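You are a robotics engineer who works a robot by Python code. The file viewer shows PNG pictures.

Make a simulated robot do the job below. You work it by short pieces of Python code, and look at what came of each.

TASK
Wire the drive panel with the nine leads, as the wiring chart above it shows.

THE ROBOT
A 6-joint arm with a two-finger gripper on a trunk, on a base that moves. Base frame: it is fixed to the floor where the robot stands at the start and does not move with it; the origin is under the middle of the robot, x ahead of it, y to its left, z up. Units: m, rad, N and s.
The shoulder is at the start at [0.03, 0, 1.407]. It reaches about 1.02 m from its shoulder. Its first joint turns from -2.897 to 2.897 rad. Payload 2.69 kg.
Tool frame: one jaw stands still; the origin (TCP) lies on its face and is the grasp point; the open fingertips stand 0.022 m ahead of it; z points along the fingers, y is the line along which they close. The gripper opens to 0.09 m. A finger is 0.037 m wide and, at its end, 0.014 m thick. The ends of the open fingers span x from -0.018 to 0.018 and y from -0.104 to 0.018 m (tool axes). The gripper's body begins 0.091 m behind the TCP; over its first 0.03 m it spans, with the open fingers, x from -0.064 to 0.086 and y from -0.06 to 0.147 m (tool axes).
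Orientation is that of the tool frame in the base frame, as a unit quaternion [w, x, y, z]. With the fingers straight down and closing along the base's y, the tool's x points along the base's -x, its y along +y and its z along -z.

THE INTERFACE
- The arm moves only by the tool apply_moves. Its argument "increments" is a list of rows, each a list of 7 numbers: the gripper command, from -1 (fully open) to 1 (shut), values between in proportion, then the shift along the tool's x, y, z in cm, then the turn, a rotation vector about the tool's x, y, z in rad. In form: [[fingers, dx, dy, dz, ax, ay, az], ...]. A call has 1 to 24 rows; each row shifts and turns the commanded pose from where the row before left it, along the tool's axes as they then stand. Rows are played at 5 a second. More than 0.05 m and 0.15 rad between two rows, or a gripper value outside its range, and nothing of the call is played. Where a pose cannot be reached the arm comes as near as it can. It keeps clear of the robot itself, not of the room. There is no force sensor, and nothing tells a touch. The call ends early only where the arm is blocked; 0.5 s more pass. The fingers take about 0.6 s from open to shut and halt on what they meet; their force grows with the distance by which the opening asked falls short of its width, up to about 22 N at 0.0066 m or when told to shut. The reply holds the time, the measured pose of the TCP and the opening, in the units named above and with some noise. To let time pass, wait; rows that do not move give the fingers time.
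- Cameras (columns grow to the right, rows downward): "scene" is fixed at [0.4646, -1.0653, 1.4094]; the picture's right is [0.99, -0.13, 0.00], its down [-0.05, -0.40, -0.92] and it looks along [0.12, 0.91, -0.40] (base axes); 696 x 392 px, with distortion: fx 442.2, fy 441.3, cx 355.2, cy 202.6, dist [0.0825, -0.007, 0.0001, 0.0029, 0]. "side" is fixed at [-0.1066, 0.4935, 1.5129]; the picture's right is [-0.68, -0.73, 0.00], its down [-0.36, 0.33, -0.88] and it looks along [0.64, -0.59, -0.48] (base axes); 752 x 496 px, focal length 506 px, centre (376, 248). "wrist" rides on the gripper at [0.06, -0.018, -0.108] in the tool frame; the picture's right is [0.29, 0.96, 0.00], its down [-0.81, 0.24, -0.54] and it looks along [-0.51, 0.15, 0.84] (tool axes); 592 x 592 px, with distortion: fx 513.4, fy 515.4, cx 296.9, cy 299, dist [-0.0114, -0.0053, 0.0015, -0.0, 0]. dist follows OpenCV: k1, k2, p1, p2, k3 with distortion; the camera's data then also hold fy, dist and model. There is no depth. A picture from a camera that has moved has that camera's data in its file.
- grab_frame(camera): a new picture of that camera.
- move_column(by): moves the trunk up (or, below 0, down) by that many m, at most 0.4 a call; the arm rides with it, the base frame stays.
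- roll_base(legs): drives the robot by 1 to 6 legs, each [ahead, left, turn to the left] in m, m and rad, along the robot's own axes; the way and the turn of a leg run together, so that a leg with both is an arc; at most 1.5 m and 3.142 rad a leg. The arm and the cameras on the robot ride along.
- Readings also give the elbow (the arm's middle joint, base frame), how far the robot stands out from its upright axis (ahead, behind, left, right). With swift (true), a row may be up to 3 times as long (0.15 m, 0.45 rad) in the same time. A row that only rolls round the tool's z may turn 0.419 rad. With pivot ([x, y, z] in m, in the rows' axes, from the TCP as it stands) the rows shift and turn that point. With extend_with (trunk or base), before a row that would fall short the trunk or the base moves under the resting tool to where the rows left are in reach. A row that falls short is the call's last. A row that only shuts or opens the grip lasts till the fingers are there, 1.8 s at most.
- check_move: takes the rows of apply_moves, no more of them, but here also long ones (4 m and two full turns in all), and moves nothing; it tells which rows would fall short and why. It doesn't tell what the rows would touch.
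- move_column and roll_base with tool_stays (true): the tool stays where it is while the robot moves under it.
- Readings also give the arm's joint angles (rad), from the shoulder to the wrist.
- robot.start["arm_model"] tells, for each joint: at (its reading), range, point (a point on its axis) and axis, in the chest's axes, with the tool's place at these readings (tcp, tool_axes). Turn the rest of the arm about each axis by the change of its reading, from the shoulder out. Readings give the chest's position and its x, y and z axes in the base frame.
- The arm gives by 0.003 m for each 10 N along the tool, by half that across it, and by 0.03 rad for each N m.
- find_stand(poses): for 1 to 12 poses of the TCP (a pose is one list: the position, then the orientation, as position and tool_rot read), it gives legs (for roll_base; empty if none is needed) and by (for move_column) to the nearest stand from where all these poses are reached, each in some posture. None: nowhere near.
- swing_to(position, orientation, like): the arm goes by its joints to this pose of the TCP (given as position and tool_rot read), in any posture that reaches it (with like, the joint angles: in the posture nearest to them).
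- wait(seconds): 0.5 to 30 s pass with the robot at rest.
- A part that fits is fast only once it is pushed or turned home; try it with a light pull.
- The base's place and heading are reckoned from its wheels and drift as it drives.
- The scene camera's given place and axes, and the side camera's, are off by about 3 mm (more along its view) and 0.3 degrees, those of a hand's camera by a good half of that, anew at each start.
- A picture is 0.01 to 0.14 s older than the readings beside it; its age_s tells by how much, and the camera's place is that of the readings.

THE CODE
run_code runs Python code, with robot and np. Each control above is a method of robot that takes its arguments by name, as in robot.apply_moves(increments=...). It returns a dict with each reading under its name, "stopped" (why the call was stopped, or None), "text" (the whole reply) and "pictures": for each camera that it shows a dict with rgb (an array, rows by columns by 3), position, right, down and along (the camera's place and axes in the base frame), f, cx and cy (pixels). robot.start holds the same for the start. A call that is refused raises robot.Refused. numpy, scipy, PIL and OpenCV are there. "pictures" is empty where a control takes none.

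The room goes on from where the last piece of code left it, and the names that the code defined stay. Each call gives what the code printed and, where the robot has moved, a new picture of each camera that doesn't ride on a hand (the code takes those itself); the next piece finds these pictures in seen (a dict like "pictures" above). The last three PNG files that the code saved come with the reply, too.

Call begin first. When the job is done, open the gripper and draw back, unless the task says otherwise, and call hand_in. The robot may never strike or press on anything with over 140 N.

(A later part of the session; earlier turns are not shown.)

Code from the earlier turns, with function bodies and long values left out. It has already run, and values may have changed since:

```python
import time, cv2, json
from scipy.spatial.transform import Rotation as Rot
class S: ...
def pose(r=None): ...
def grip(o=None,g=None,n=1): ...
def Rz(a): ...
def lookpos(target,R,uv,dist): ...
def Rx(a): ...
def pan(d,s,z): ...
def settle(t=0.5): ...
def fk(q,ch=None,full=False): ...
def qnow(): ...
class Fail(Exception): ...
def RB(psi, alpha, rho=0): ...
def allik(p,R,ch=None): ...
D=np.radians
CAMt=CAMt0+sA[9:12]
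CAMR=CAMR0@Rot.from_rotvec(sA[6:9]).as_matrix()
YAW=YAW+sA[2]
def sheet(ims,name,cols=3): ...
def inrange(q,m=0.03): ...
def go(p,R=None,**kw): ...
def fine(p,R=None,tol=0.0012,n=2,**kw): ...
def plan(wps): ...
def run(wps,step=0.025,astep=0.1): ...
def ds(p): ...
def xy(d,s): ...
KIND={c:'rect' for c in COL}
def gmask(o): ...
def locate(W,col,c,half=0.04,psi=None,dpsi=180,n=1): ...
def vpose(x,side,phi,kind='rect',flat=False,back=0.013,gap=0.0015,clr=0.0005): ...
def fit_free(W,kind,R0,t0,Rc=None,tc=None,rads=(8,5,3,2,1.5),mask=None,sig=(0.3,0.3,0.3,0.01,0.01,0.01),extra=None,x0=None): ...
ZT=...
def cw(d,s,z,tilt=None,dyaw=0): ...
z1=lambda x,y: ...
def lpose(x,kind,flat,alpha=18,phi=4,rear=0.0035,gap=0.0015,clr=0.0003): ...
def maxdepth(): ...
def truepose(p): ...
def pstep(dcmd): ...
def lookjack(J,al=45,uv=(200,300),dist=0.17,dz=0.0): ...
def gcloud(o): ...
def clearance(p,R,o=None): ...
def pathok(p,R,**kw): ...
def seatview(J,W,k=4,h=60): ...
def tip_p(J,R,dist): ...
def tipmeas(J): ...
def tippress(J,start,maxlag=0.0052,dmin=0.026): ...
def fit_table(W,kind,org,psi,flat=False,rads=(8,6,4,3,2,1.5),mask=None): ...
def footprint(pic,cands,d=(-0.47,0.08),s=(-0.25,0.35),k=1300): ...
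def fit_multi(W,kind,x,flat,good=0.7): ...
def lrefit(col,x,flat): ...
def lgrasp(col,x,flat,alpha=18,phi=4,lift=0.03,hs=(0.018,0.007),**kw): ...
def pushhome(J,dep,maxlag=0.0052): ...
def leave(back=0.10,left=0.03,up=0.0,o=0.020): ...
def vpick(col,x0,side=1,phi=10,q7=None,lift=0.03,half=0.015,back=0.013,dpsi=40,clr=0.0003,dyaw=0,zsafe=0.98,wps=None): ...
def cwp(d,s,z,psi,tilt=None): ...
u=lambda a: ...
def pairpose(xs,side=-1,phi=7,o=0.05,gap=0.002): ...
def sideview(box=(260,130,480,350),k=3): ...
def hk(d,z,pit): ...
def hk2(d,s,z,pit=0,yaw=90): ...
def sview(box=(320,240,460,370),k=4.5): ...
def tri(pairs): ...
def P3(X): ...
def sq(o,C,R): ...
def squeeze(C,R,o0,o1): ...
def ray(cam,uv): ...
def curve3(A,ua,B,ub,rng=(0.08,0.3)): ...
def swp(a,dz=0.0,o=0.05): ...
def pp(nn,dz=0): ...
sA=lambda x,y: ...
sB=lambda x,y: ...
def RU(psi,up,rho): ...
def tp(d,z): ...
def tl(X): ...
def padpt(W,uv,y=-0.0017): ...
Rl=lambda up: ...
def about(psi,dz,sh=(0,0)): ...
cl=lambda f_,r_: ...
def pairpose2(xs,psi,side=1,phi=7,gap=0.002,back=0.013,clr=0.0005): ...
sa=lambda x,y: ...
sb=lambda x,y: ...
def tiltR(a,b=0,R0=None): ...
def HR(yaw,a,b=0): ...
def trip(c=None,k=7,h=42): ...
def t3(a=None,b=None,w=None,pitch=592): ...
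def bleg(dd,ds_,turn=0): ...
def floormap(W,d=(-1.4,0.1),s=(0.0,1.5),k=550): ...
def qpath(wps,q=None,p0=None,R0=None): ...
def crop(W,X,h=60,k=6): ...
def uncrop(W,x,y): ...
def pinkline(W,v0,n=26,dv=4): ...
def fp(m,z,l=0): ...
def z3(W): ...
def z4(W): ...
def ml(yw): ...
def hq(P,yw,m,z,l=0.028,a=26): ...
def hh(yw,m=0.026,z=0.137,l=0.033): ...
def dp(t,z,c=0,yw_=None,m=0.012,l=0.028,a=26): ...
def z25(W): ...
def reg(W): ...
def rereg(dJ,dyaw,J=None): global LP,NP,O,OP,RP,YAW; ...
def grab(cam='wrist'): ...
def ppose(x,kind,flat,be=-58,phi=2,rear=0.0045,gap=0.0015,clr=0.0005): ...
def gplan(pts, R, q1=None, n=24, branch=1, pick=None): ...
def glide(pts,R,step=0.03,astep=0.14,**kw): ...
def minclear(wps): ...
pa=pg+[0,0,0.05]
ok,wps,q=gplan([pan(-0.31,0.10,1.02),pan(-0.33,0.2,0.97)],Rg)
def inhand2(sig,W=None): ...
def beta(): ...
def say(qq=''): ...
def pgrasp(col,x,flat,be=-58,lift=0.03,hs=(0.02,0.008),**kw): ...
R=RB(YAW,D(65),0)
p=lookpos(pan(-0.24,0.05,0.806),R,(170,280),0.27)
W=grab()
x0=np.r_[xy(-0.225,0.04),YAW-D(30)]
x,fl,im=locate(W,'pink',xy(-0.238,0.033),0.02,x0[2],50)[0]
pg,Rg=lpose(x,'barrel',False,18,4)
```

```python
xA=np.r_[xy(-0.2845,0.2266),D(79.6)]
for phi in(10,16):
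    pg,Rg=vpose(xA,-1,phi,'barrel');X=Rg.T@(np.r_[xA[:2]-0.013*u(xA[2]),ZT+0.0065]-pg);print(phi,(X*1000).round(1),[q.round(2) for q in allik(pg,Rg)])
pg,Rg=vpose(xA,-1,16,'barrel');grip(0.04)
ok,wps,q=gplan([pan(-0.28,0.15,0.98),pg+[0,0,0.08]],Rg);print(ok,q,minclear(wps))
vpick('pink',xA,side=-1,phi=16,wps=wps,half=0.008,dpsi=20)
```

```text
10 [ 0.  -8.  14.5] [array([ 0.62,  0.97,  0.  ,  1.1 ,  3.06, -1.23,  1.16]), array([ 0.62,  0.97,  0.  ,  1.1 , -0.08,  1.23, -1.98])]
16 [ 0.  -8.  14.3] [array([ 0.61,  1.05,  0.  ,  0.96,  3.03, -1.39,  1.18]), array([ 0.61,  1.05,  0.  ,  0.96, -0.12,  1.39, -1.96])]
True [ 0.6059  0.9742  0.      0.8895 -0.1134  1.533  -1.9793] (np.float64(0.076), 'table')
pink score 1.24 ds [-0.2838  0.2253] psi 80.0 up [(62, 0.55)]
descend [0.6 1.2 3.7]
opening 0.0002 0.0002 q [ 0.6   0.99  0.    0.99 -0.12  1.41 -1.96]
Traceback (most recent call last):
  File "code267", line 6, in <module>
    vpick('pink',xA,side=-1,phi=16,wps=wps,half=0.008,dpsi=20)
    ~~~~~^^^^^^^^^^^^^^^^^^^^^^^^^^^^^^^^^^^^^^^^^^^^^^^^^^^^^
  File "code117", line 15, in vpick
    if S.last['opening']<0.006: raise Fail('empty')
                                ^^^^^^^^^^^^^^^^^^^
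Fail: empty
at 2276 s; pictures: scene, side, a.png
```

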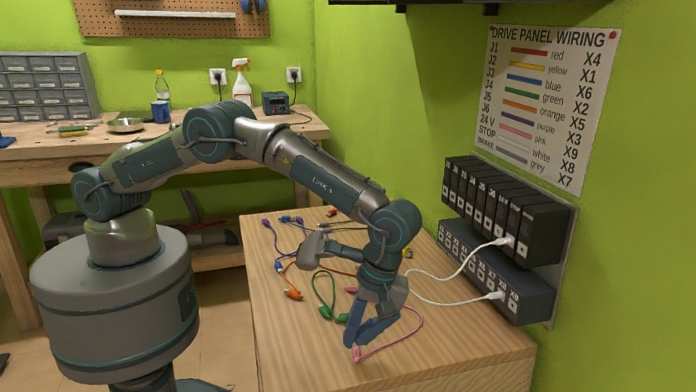

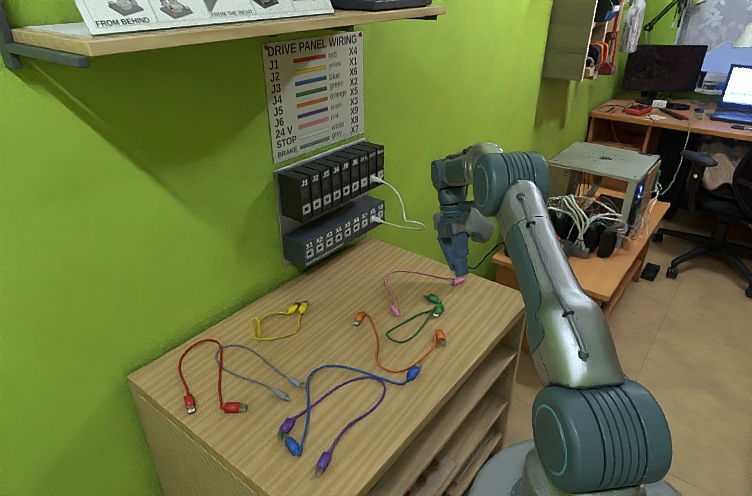

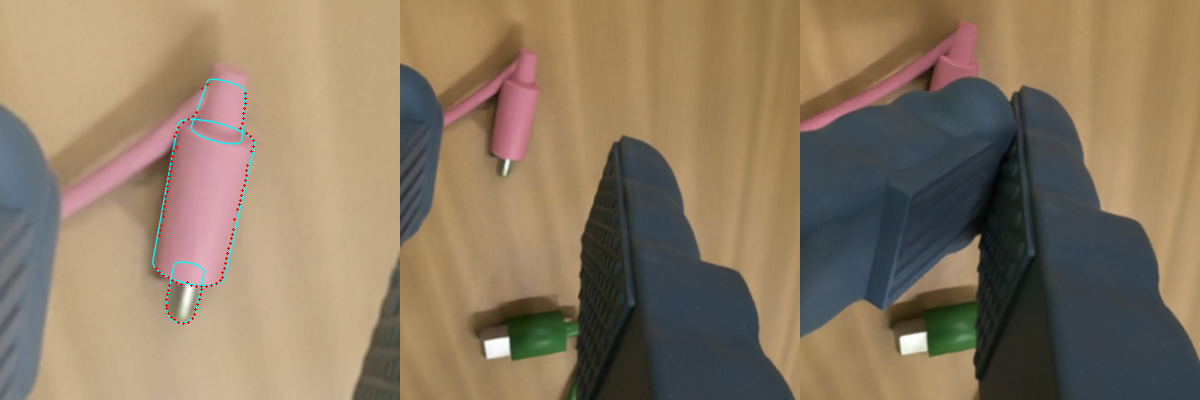

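```python
grip(0.04);pg,Rg=vpose(xA,-1,12,'barrel')
vpick('pink',xA,side=-1,phi=12,wps=[(S.cp+[0,0,0.02],S.cR)],half=0.008,dpsi=20,back=-0.003)
```

```text
pink score 1.25 ds [-0.285   0.2251] psi 78.0 up [(58, 0.5)]
descend [ 0.2 -0.   2.3]
opening 0.0 0.0 q [ 0.6   0.92  0.    1.12 -0.08  1.29 -1.93]
Traceback (most recent call last):
  File "code268", line 2, in <module>
    vpick('pink',xA,side=-1,phi=12,wps=[(S.cp+[0,0,0.02],S.cR)],half=0.008,dpsi=20,back=-0.003)
    ~~~~~^^^^^^^^^^^^^^^^^^^^^^^^^^^^^^^^^^^^^^^^^^^^^^^^^^^^^^^^^^^^^^^^^^^^^^^^^^^^^^^^^^^^^^
  File "code117", line 15, in vpick
    if S.last['opening']<0.006: raise Fail('empty')
                                ^^^^^^^^^^^^^^^^^^^
Fail: empty
at 2288 s; pictures: scene, side, a.png
```

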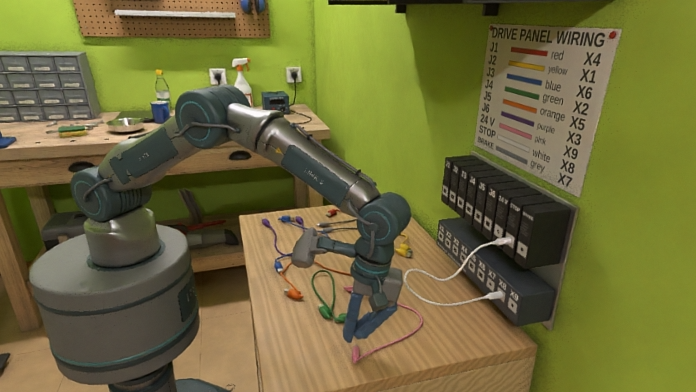

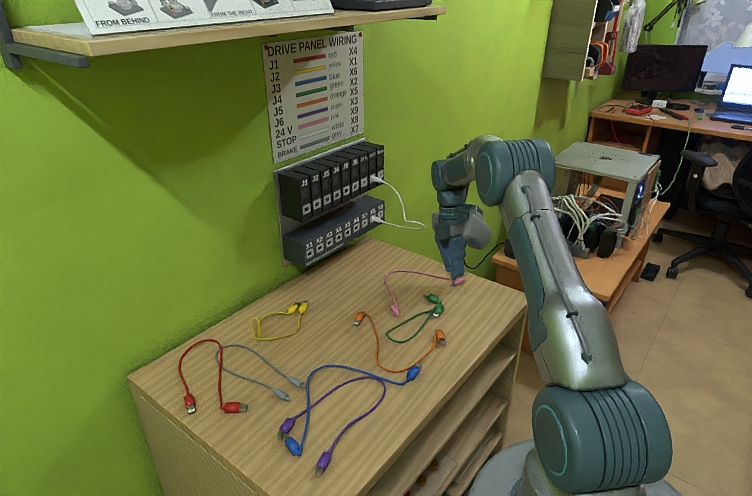

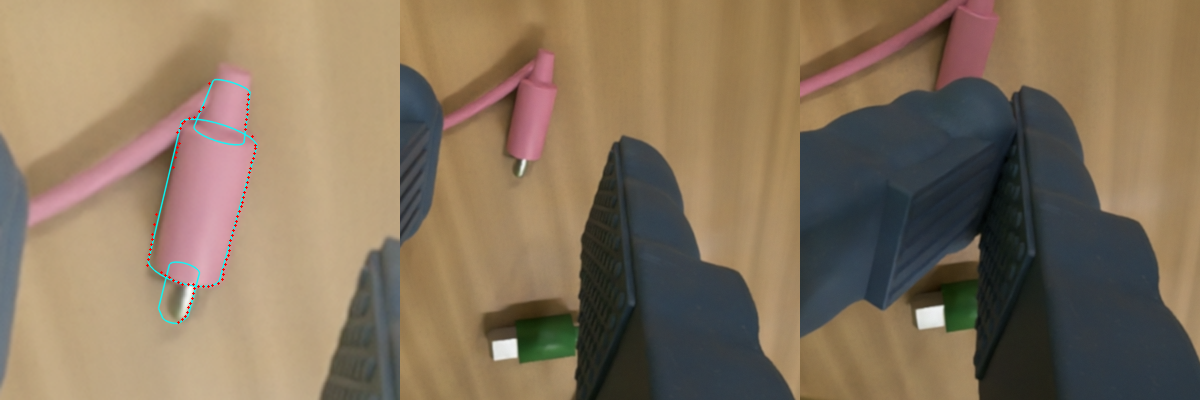

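```python
import linecache,re
grip(0.04)
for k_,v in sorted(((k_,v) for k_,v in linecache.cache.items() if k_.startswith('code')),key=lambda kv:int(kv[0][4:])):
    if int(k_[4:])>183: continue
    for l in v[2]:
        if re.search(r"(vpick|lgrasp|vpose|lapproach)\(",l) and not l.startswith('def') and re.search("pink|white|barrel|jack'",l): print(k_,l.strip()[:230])
```

```text
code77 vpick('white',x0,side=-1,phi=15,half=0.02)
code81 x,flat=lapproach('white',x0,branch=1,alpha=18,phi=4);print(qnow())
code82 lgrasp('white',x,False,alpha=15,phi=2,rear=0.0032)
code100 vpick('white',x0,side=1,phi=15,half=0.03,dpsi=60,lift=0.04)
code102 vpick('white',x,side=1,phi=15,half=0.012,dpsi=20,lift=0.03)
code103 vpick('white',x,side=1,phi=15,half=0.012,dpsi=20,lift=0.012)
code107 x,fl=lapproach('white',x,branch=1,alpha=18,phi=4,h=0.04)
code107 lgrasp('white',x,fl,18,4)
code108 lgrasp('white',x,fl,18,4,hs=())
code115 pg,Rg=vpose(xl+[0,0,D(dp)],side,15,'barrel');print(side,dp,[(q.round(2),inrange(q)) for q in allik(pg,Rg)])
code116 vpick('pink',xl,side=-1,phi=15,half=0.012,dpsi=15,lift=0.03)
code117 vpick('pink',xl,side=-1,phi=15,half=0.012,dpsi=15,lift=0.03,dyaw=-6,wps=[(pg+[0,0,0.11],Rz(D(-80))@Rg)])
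at 2289 s; pictures: scene, side
```

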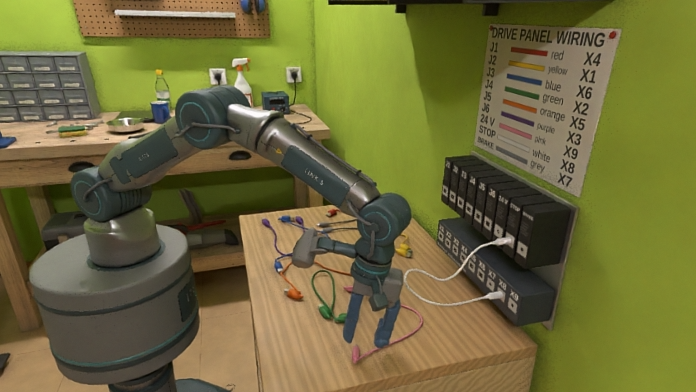

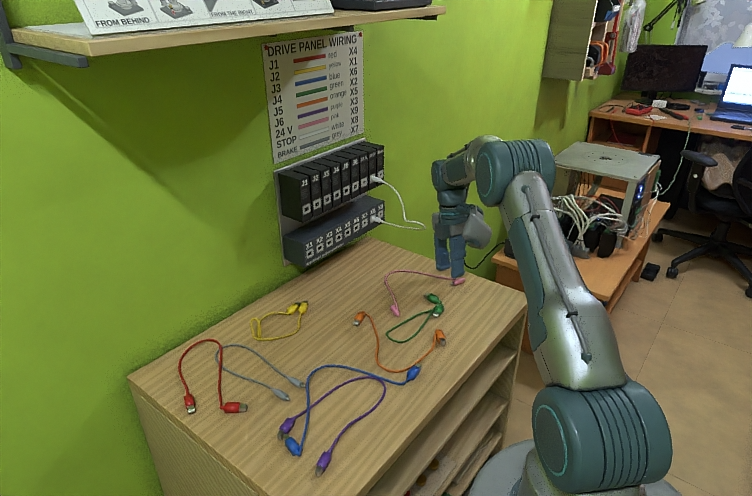

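```python
W=grab();x,qq,im=fit_multi(W,'barrel',xA,False);print(ds(x),np.degrees(x[2]),qq)
pg,Rg=vpose(x,-1,15,'barrel',back=0.0,clr=0.0003);grip(0.020);print(fine(pg+[0,0,0.018],Rg,n=1));ims=[]
for h in(0.008,0.005,0.003,0.001,-0.001):
    go(S.cp+[0,0,pg[2]+h-pose()[0][2]] if h==0.008 else S.cp-[0,0,hp_-h],step=0.005);hp_=h;settle();print(h,((pose()[0]-pg)*1000).round(1),S.last['opening'])
    if h in(0.005,-0.001): ims.append(cv2.resize(grab()['rgb'][80:380,130:430],None,fx=2,fy=2))
sheet(ims+[sview((435,255,485,305),12)],'a.png')
```

```text
[-0.2869  0.2254] 78.6131788186415 (78, 0.56)
[-0.7377  0.8434 -0.2504]
0.008 [-0.   0.7  7.2] 0.02
0.005 [ 0.7 -0.2  5.3] 0.02
0.003 [0.7 0.7 3.4] 0.0192
0.001 [0.8 0.7 3. ] 0.0192
-0.001 [ 0.4 -0.5  3.5] 0.0187
at 2297 s; pictures: scene, side, a.png
```

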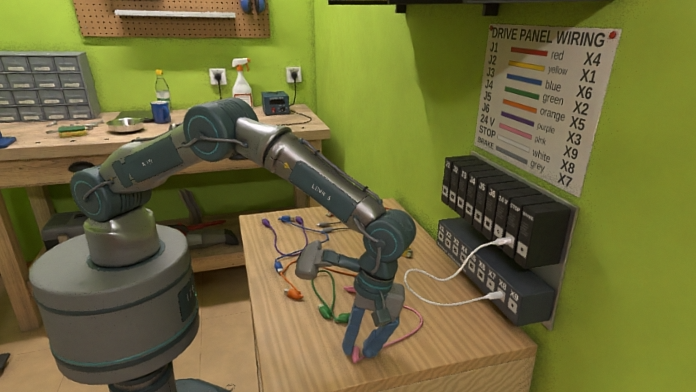

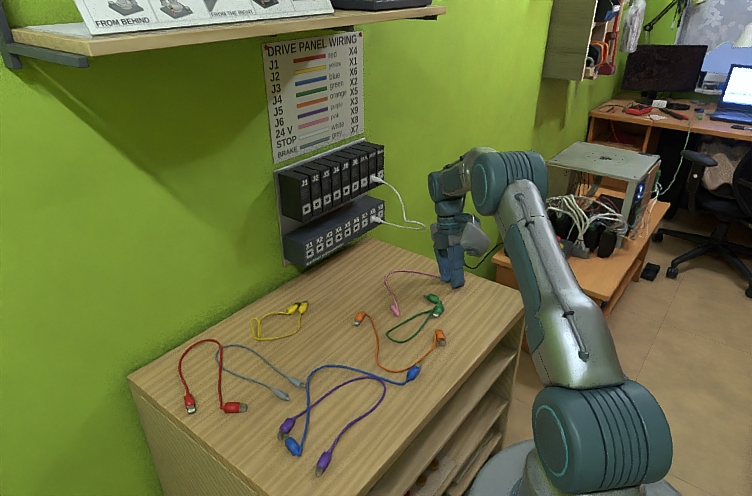

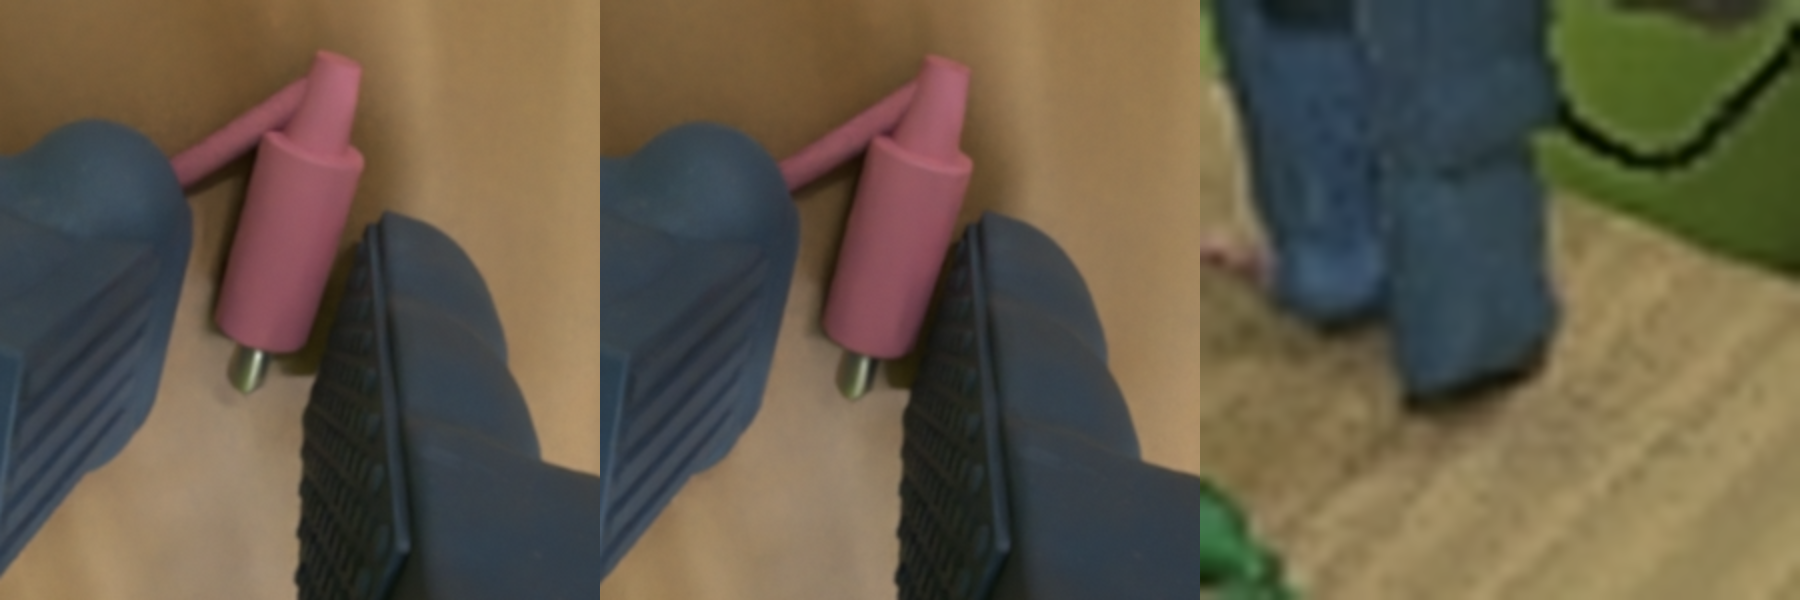

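```python
go(S.cp+[0,0,0.07],step=0.015);grip(0.04)
pg,Rg=vpose(x,1,15,'barrel');ok,wps,q=gplan([pg+[0,0,0.09]],Rg);print(ok,q,minclear(wps))
vpick('pink',x,side=1,phi=15,wps=wps,half=0.008,dpsi=20,back=0.002)
```

```text
True [0.6854 0.6474 0.     1.4783 0.1736 0.79   0.9728] (np.float64(0.064), 'table')
pink score 1.21 ds [-0.2855  0.224 ] psi 79.4 up [(70, 0.53)]
descend [0.8 0.7 1.9]
opening 0.0108 0.0108 q [0.66 0.7  0.   1.55 0.18 0.66 0.96]
at 2319 s; pictures: scene, side, a.png
```

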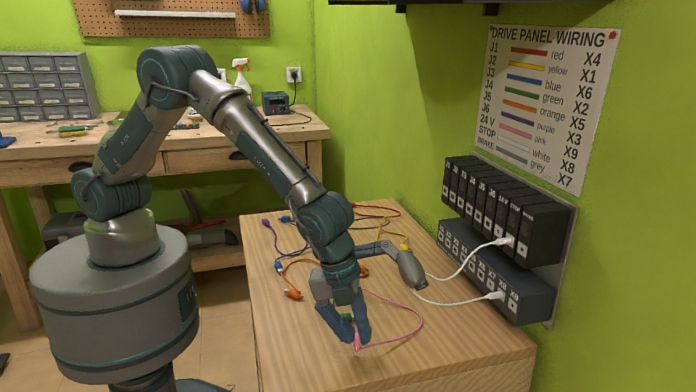

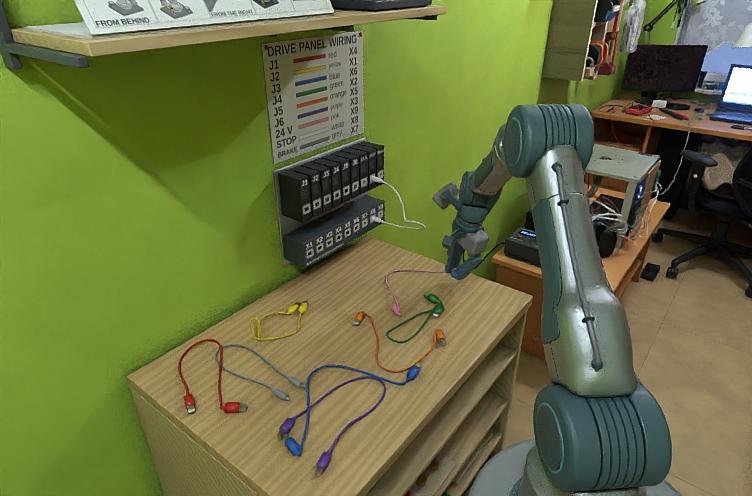

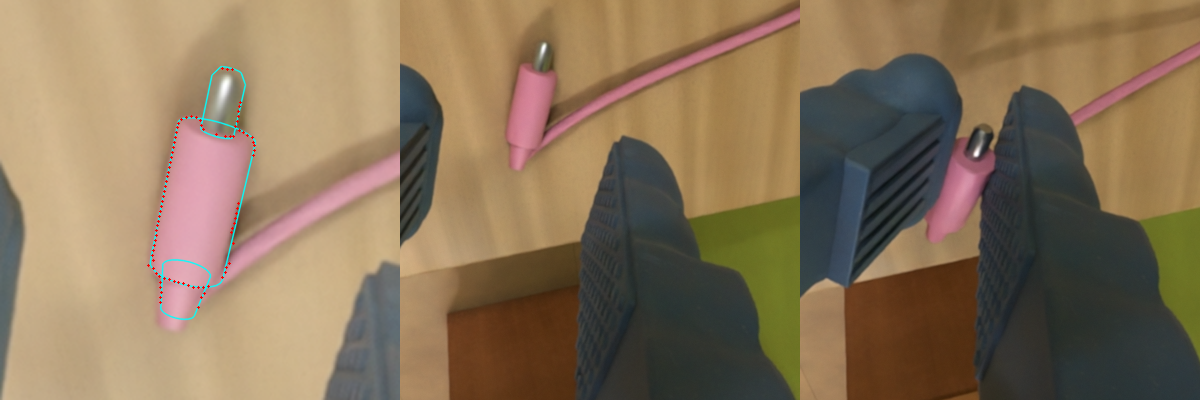

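```python
for tl_ in(50,65,75):
    wps=[cw(-0.25,0.16,0.95,0),cw(-0.25,0.08,1.12,tl_*0.5),cw(-0.24,0.05,1.27,tl_),cw(-0.10,0.05,1.27,tl_)]
    print(tl_);qpath(wps);print(minclear(wps))
```

```text
50
True [-0.25  0.16  0.95] [0.56 0.55 0.   1.54 0.17 0.82 0.98] elbow [-0.57 -0.09  1.33] wrist [-0.31  0.14  1.18]
True [-0.25  0.08  1.12] [0.47 0.12 0.   1.83 0.29 0.55 0.85] elbow [-0.68 -0.2   1.4 ] wrist [-0.39  0.02  1.3 ]
True [-0.24  0.05  1.27] [ 0.43 -0.09  0.    1.87  0.61  0.31  0.52] elbow [-0.74 -0.25  1.41] wrist [-0.44 -0.04  1.38]
would hit shelf -5.3
False [-0.1   0.05  1.27] [0.31 0.22 0.   1.51 0.49 0.35 0.65] elbow [-0.64 -0.19  1.39] wrist [-0.3  -0.02  1.38]
(np.float64(-0.056), 'shelf')
65
True [-0.25  0.16  0.95] [0.56 0.55 0.   1.54 0.17 0.82 0.98] elbow [-0.57 -0.09  1.33] wrist [-0.31  0.14  1.18]
True [-0.25  0.08  1.12] [0.47 0.08 0.   1.93 0.45 0.36 0.67] elbow [-0.69 -0.21  1.41] wrist [-0.41  0.01  1.28]
True [-0.24  0.05  1.27] [ 0.43 -0.11  0.    2.05  2.3   0.25 -1.19] elbow [-0.75 -0.25  1.41] wrist [-0.45 -0.05  1.32]
would hit shelf -12.0
False [-0.1   0.05  1.27] [ 0.32  0.19  0.    1.7   2.2   0.21 -1.08] elbow [-0.65 -0.2   1.4 ] wrist [-0.32 -0.02  1.32]
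(np.float64(-0.038), 'shelf')
75
True [-0.25  0.16  0.95] [0.56 0.55 0.   1.54 0.17 0.82 0.98] elbow [-0.57 -0.09  1.33] wrist [-0.31  0.14  1.18]
True [-0.25  0.08  1.12] [0.48 0.06 0.   2.   0.7  0.25 0.42] elbow [-0.7  -0.21  1.41] wrist [-0.42  0.    1.27]
False [-0.24  0.05  1.27] [ 0.44 -0.09  0.    2.14  2.74  0.49 -1.64] elbow [-0.74 -0.25  1.41] wrist [-0.46 -0.05  1.28]
would hit shelf -17.9
False [-0.1   0.05  1.27] [ 0.32  0.2   0.    1.8   2.73  0.44 -1.63] elbow [-0.64 -0.19  1.4 ] wrist [-0.33 -0.03  1.28]
(np.float64(-0.018), 'shelf')
at 2319 s; pictures: none, as the robot has not moved
```

```python
for dy,tl_ in[(100,55),(100,65),(150,55),(150,62)]:
    wps=[cw(-0.25,0.16,0.95,0,dy*0.3),cw(-0.26,0.10,1.08,15,dy),cw(-0.25,0.06,1.265,tl_,dy),cw(-0.15,0.065,1.26,tl_,dy),cw(-0.13,0.065,1.245,tl_,dy)]
    print(dy,tl_);qpath(wps);print(minclear(wps))
```

```text
100 55
True [-0.25  0.16  0.95] [0.6  0.6  0.   1.45 0.28 0.97 0.38] elbow [-0.56 -0.07  1.32] wrist [-0.31  0.18  1.18]
True [-0.26  0.1   1.08] [ 0.54  0.43  0.    1.38  0.23  1.26 -0.8 ] elbow [-0.59 -0.12  1.36] wrist [-0.31  0.13  1.31]
True [-0.25   0.06   1.265] [ 0.5   0.01  0.    1.62  0.44  0.77 -1.05] elbow [-0.71 -0.22  1.41] wrist [-0.42  0.01  1.43]
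True [-0.15   0.065  1.26 ] [ 0.41  0.24  0.    1.36  0.4   0.8  -1.  ] elbow [-0.63 -0.18  1.39] wrist [-0.32  0.03  1.42]
True [-0.13   0.065  1.245] [ 0.39  0.28  0.    1.33  0.41  0.78 -1.  ] elbow [-0.62 -0.17  1.38] wrist [-0.3   0.03  1.41]
(np.float64(0.022), 'shelf')
100 65
True [-0.25  0.16  0.95] [0.6  0.6  0.   1.45 0.28 0.97 0.38] elbow [-0.56 -0.07  1.32] wrist [-0.31  0.18  1.18]
True [-0.26  0.1   1.08] [ 0.54  0.43  0.    1.38  0.23  1.26 -0.8 ] elbow [-0.59 -0.12  1.36] wrist [-0.31  0.13  1.31]
True [-0.25   0.06   1.265] [ 0.51 -0.05  0.    1.78  0.65  0.55 -1.28] elbow [-0.73 -0.24  1.41] wrist [-0.44  0.    1.39]
True [-0.15   0.065  1.26 ] [ 0.42  0.17  0.    1.53  0.6   0.55 -1.22] elbow [-0.66 -0.19  1.4 ] wrist [-0.34  0.02  1.39]
True [-0.13   0.065  1.245] [ 0.4   0.22  0.    1.51  0.61  0.53 -1.24] elbow [-0.64 -0.18  1.39] wrist [-0.32  0.02  1.37]
(np.float64(0.04), 'shelf')
150 55
True [-0.25  0.16  0.95] [0.61 0.64 0.   1.39 0.29 1.07 0.11] elbow [-0.55 -0.06  1.31] wrist [-0.3   0.19  1.18]
True [-0.26  0.1   1.08] [ 0.46  0.49  0.    1.27  0.02  1.39 -1.51] elbow [-0.57 -0.12  1.35] wrist [-0.26  0.1   1.32]
True [-0.25   0.06   1.265] [ 0.4   0.05  0.    1.53  0.04  0.87 -1.53] elbow [-0.7  -0.22  1.41] wrist [-0.38 -0.02  1.45]
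would hit shelf -9.7
False [-0.15   0.065  1.26 ] [ 0.32  0.28  0.    1.25  0.03  0.92 -1.52] elbow [-0.62 -0.18  1.39] wrist [-0.29 -0.    1.44]
True [-0.13   0.065  1.245] [ 0.31  0.32  0.    1.22  0.04  0.9  -1.52] elbow [-0.6  -0.17  1.38] wrist [-0.27 -0.    1.43]
(np.float64(-0.01), 'shelf')
150 62
True [-0.25  0.16  0.95] [0.61 0.64 0.   1.39 0.29 1.07 0.11] elbow [-0.55 -0.06  1.31] wrist [-0.3   0.19  1.18]
True [-0.26  0.1   1.08] [ 0.46  0.49  0.    1.27  0.02  1.39 -1.51] elbow [-0.57 -0.12  1.35] wrist [-0.26  0.1   1.32]
True [-0.25   0.06   1.265] [ 0.4  -0.01  0.    1.65  0.05  0.68 -1.54] elbow [-0.72 -0.23  1.41] wrist [-0.4  -0.03  1.43]
True [-0.15   0.065  1.26 ] [ 0.32  0.22  0.    1.39  0.04  0.72 -1.53] elbow [-0.64 -0.19  1.39] wrist [-0.31 -0.01  1.42]
True [-0.13   0.065  1.245] [ 0.31  0.26  0.    1.36  0.04  0.69 -1.54] elbow [-0.62 -0.18  1.39] wrist [-0.29 -0.01  1.41]
(np.float64(-0.002), 'shelf')
at 2319 s; pictures: none, as the robot has not moved
```

```python
dy,tl_=100,65
run([cw(-0.25,0.16,0.95,0,30),cw(-0.24,0.09,1.08,15,dy),cw(-0.22,0.06,1.265,tl_,dy),cw(-0.14,0.065,1.26,tl_,dy)],step=0.015,astep=0.08);settle();robot.wait(seconds=2);settle();print(S.last['opening'])
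a=sideview((300,40,480,340),2);b=sview((300,90,480,340),2.4);sheet([a,b,grab()['rgb']],'a.png')
```

```text
0.0108
at 2333 s; pictures: scene, side, a.png
```

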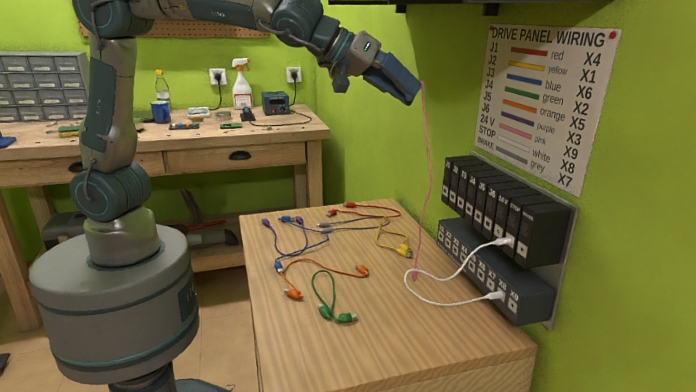

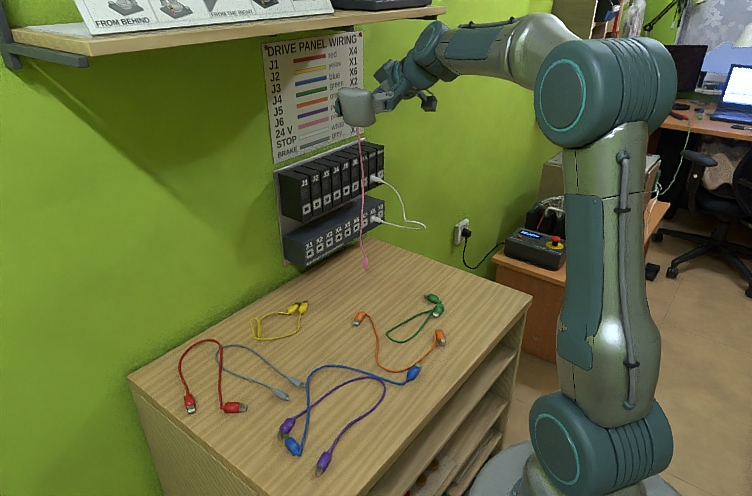

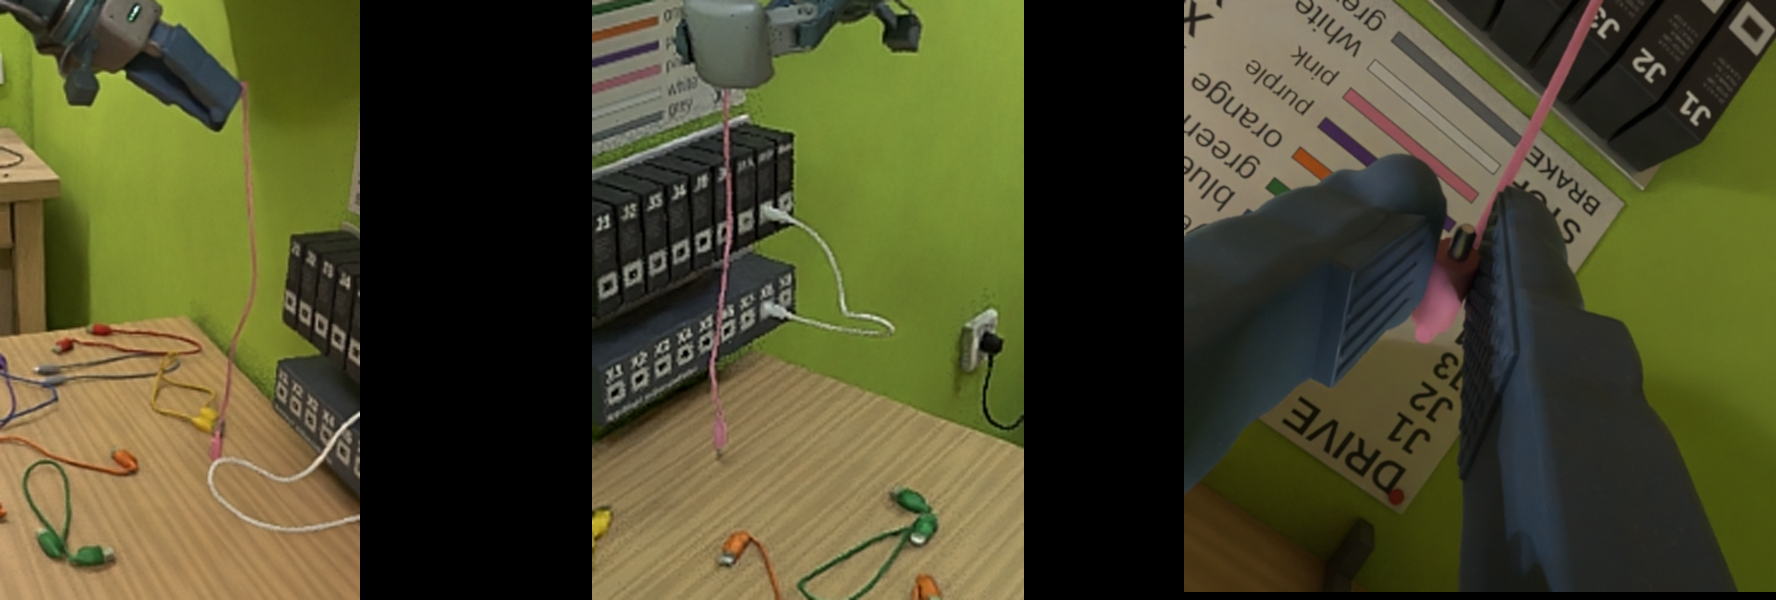

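```python
a=sideview((395,252,435,292),14);b=sview((345,243,385,283),14);sheet([a,b],'a.png')
print(P3(tri([(S.A,(414,281)),(S.B,(365.5,272))])))
```

```text
[-0.1071  0.0862  0.8381]
at 2337 s; pictures: a.png
```

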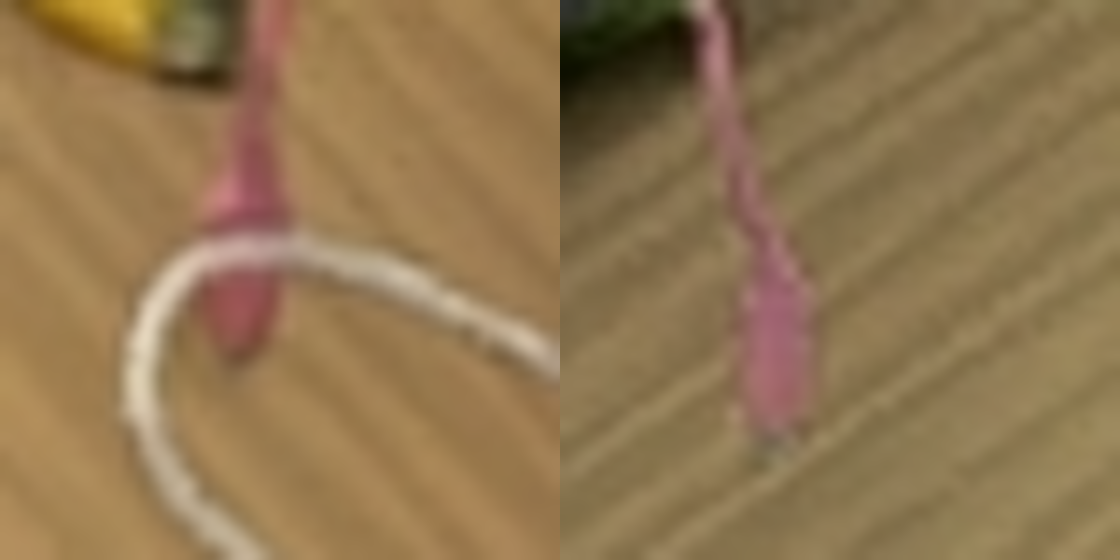

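```python
run([cw(-0.14,0.055,1.226,65,dy)],step=0.006);settle()
run([cw(-0.17,0.055,1.205,62,dy),cw(-0.23,0.055,1.16,50,dy),cw(-0.31,0.05,1.07,25,dy)],step=0.008,astep=0.06);settle()
a=sideview((300,180,480,360),3.2)
run([cw(-0.35,0.02,0.96,5,85),cw(-0.365,-0.02,0.88,0,60),cw(-0.36,-0.045,0.85,0,50)],step=0.008,astep=0.06);settle()
sheet([a,sideview((260,200,440,380),3.2),sview((320,230,480,390),3.6)],'a.png');print(S.last['opening'])
```

```text
0.0108
at 2357 s; pictures: scene, side, a.png
```

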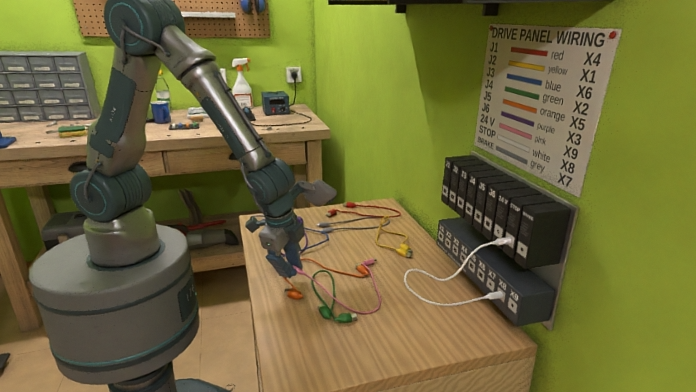

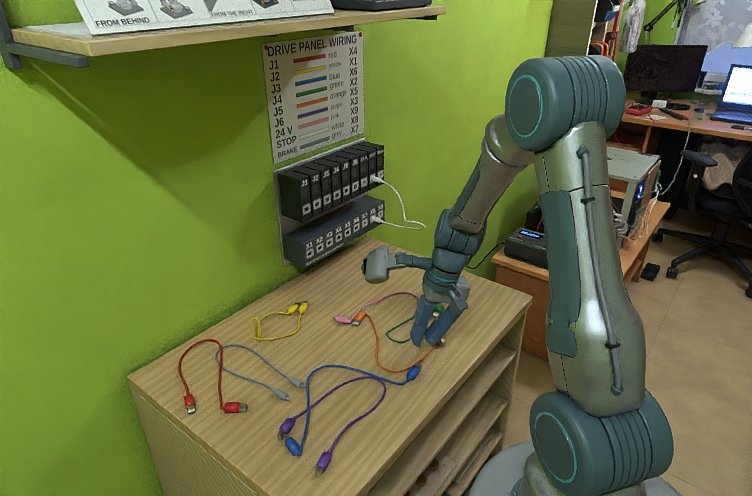

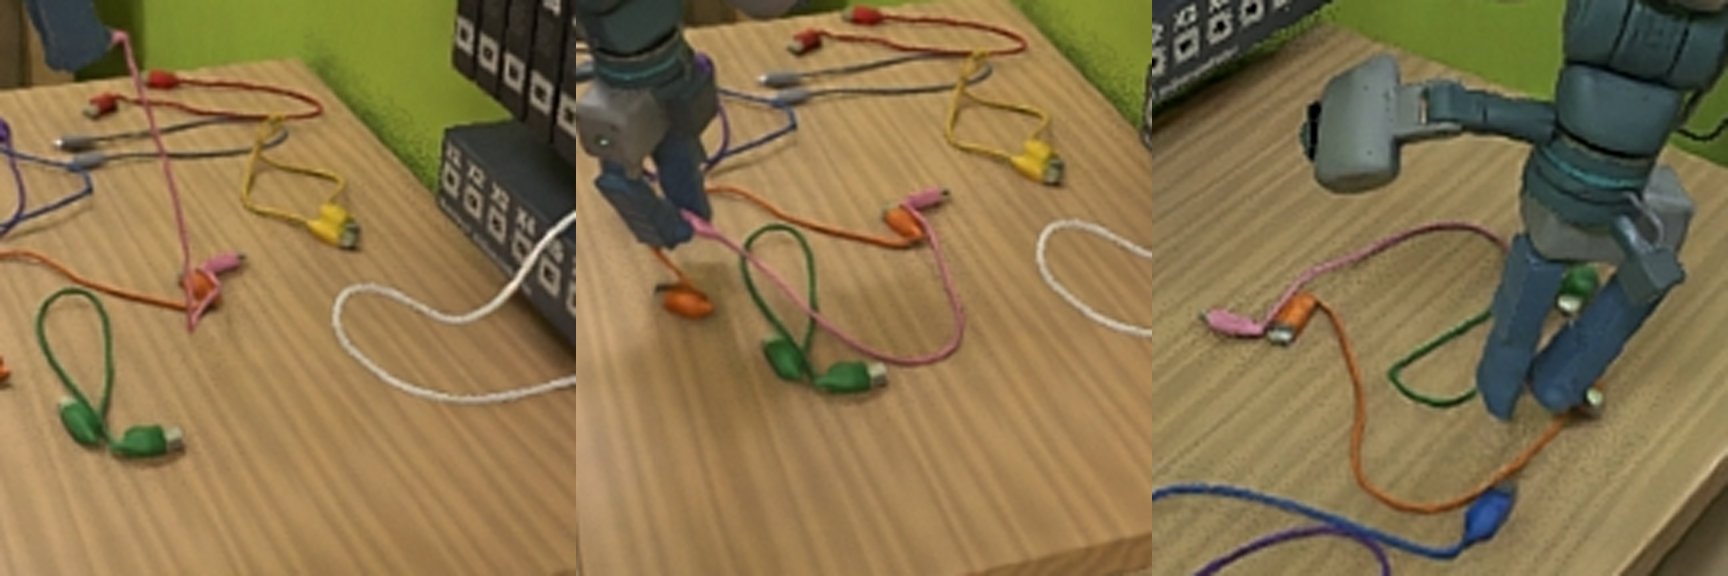

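```python
run([cw(-0.33,0.0,0.96,5,85),cw(-0.25,0.0,1.12,30,dy),cw(-0.19,-0.02,1.265,65,dy),cw(-0.16,0.10,1.265,65,dy),cw(-0.125,0.14,1.255,65,dy)],step=0.014,astep=0.08);settle();robot.wait(seconds=3)
run([cw(-0.125,0.14,1.226,65,dy)],step=0.006);settle()
run([cw(-0.17,0.145,1.212,62,dy),cw(-0.25,0.15,1.17,50,dy)],step=0.008,astep=0.06);settle();ims=[sideview((300,180,480,360),3.2)]
run([cw(-0.34,0.15,1.08,25,dy)],step=0.008,astep=0.06);settle();ims.append(sideview((300,180,480,360),3.2))
sheet(ims+[sview((320,200,480,360),3.6)],'a.png');print(S.last['opening'])
```

```text
0.0108
at 2383 s; pictures: scene, side, a.png
```

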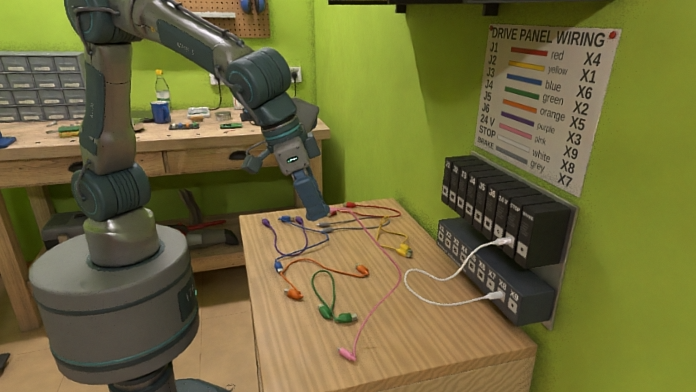

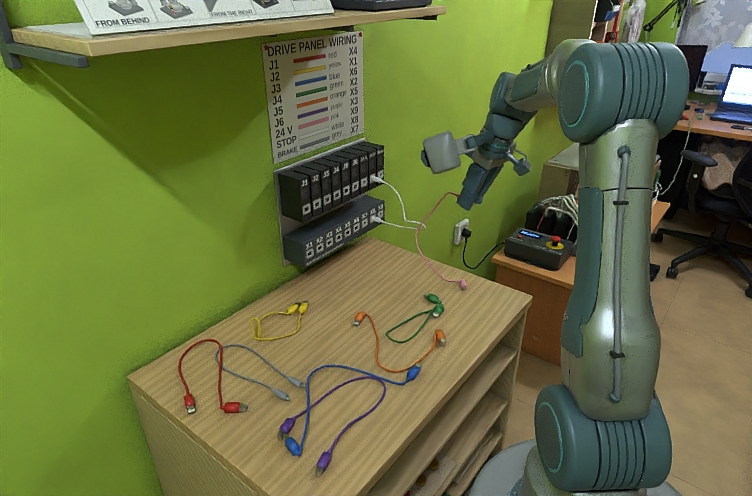

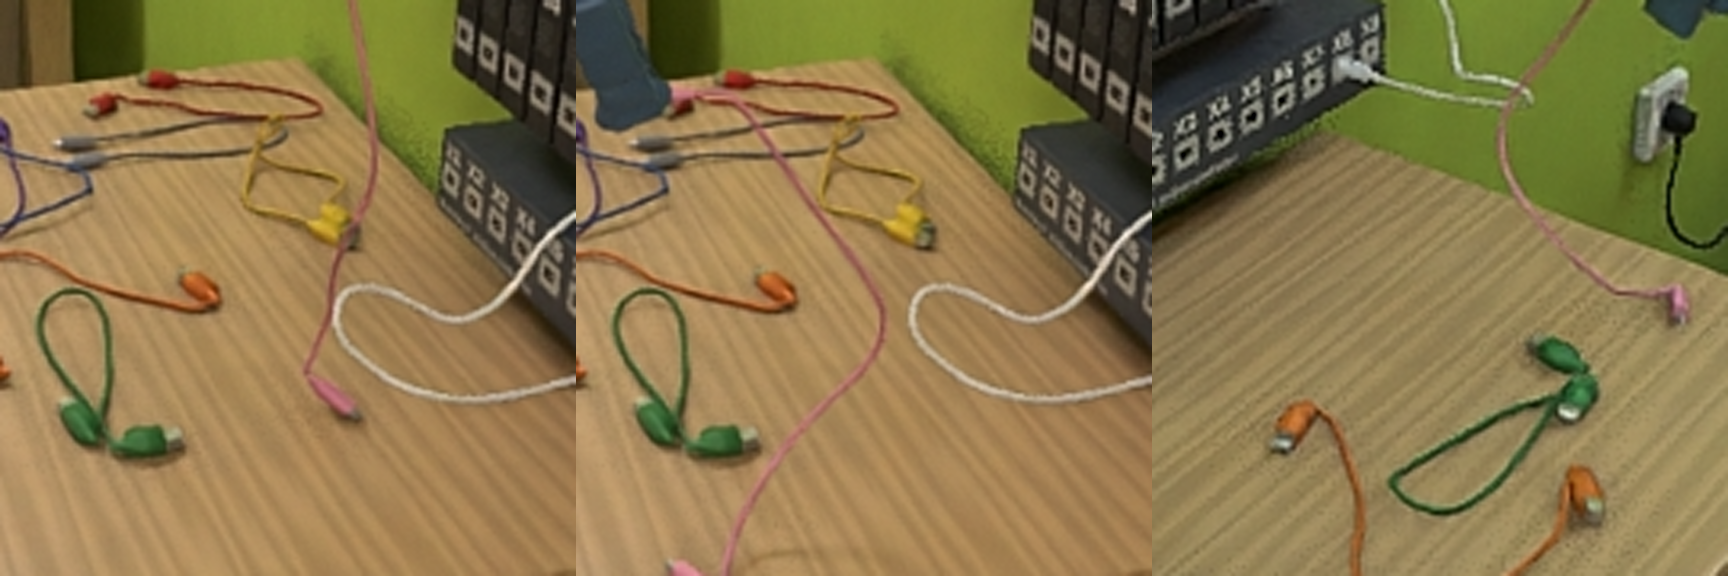

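```python
wps=[cw(-0.28,0.08,1.0,10,60),cw(-0.2,0.04,0.92,0,0),cwp(-0.15,0.04,0.86,25,0),cwp(-0.15,0.04,0.838,25,0)]
qpath(wps);run(wps,step=0.008,astep=0.07);settle()
sheet([sideview((290,220,470,390),3.2),sview((330,220,490,360),3.6),grab()['rgb']],'a.png');print(S.last['opening'])
```

```text
True [-0.28  0.08  1.  ] [ 0.56  0.37  0.    1.7   0.35  0.94 -0.25] elbow [-0.61 -0.13  1.37] wrist [-0.35  0.1   1.23]
True [-0.2   0.04  0.92] [0.36 0.53 0.   1.67 0.19 0.72 0.95] elbow [-0.54 -0.13  1.34] wrist [-0.26  0.04  1.15]
True [-0.15  0.04  0.86] [ 0.2   0.74  0.    1.47 -0.29  0.8   2.69] elbow [-0.47 -0.14  1.28] wrist [-0.17 -0.02  1.09]
True [-0.15   0.04   0.838] [ 0.2   0.77  0.    1.48 -0.31  0.76  2.71] elbow [-0.46 -0.14  1.27] wrist [-0.17 -0.02  1.07]
0.0108
at 2397 s; pictures: scene, side, a.png
```

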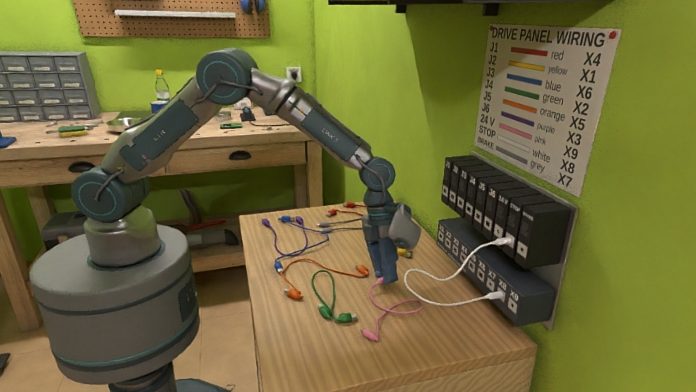

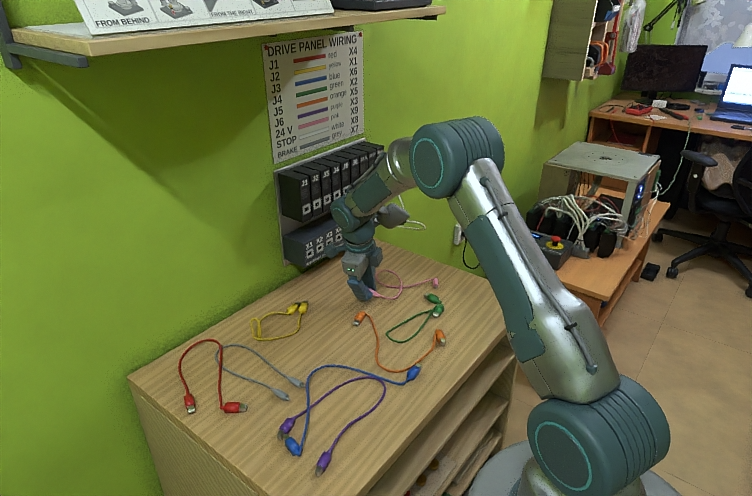

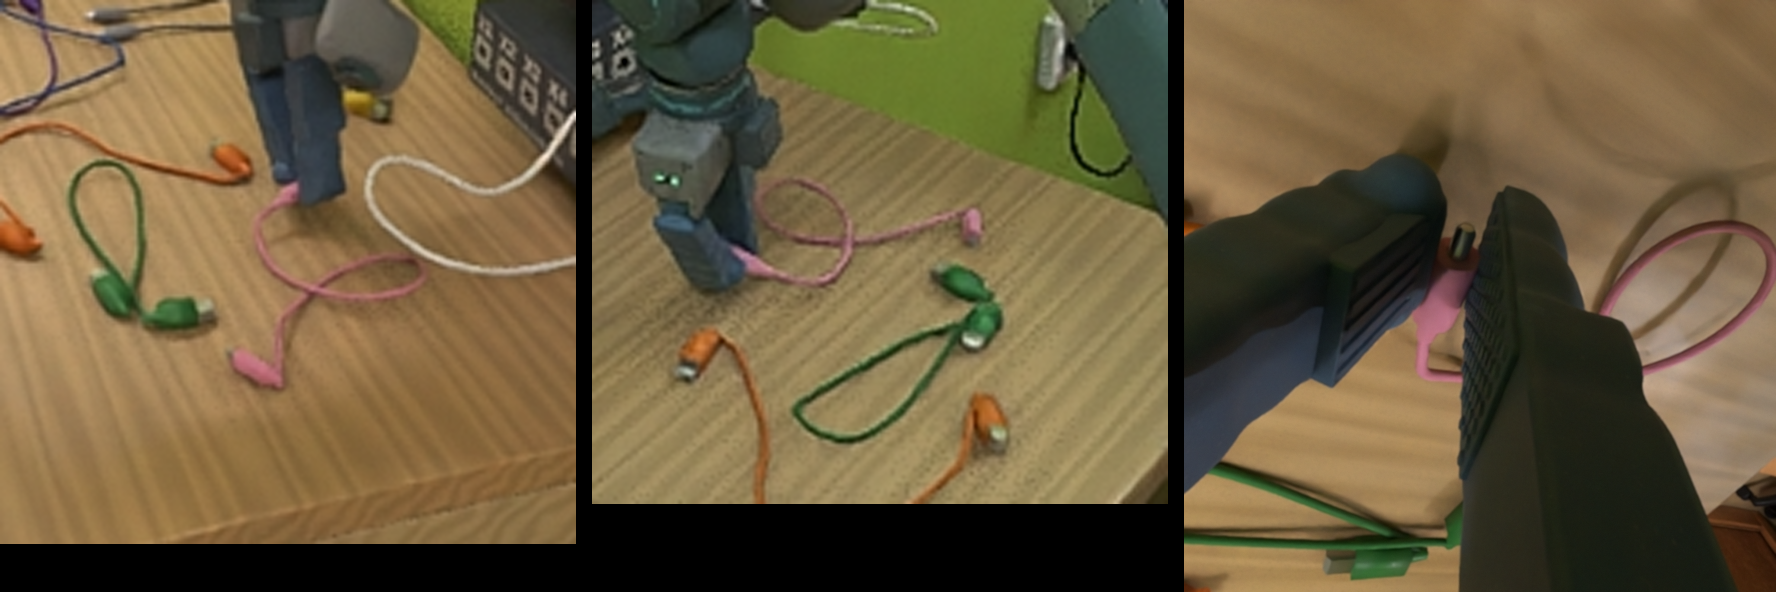

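```python
wps=[cwp(-0.2,0.07,0.95,35,0),cwp(-0.28,0.08,1.12,45,10),cwp(-0.33,0.08,1.27,45,22)]
qpath(wps);print(minclear(wps));run(wps,step=0.012,astep=0.07);settle();robot.wait(seconds=3)
ims=[sideview((230,40,430,340),2)]
wps=[cwp(-0.33,0.07,1.235,45,22),cwp(-0.28,0.07,1.19,45,20),cwp(-0.2,0.065,1.10,42,12),cwp(-0.12,0.06,0.98,38,5),cwp(-0.09,0.05,0.90,35,0)]
qpath(wps);print(minclear(wps));run(wps,step=0.01,astep=0.07);settle()
sheet(ims+[sideview((270,210,470,390),3),sview((310,220,490,380),3.3)],'a.png');print(S.last['opening'])
```

```text
True [-0.2   0.07  0.95] [ 0.3   0.53  0.    1.57 -0.21  0.84  2.35] elbow [-0.53 -0.14  1.33] wrist [-0.23  0.01  1.18]
True [-0.28  0.08  1.12] [ 0.4   0.16  0.    1.68 -0.13  0.88  2.02] elbow [-0.66 -0.2   1.4 ] wrist [-0.35  0.01  1.34]
True [-0.33  0.08  1.27] [ 0.46 -0.05  0.    1.6  -0.11  0.96  1.95] elbow [-0.73 -0.24  1.41] wrist [-0.43 -0.02  1.46]
(np.float64(0.098), 'shelf')
True [-0.33   0.07   1.235] [ 0.43 -0.07  0.    1.72 -0.14  0.87  1.99] elbow [-0.74 -0.25  1.41] wrist [-0.43 -0.03  1.43]
True [-0.28  0.07  1.19] [ 0.38  0.05  0.    1.69 -0.16  0.82  2.07] elbow [-0.7  -0.22  1.41] wrist [-0.38 -0.02  1.39]
True [-0.2    0.065  1.1  ] [ 0.3   0.31  0.    1.55 -0.19  0.86  2.22] elbow [-0.6  -0.18  1.38] wrist [-0.27 -0.01  1.31]
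True [-0.12  0.06  0.98] [ 0.23  0.63  0.    1.34 -0.21  0.89  2.36] elbow [-0.5  -0.14  1.31] wrist [-0.17 -0.    1.2 ]
True [-0.09  0.05  0.9 ] [ 0.2   0.82  0.    1.2  -0.22  0.94  2.45] elbow [-0.45 -0.13  1.26] wrist [-0.12 -0.01  1.13]
(np.float64(0.018), 'upper')
0.0108
at 2422 s; pictures: scene, side, a.png
```

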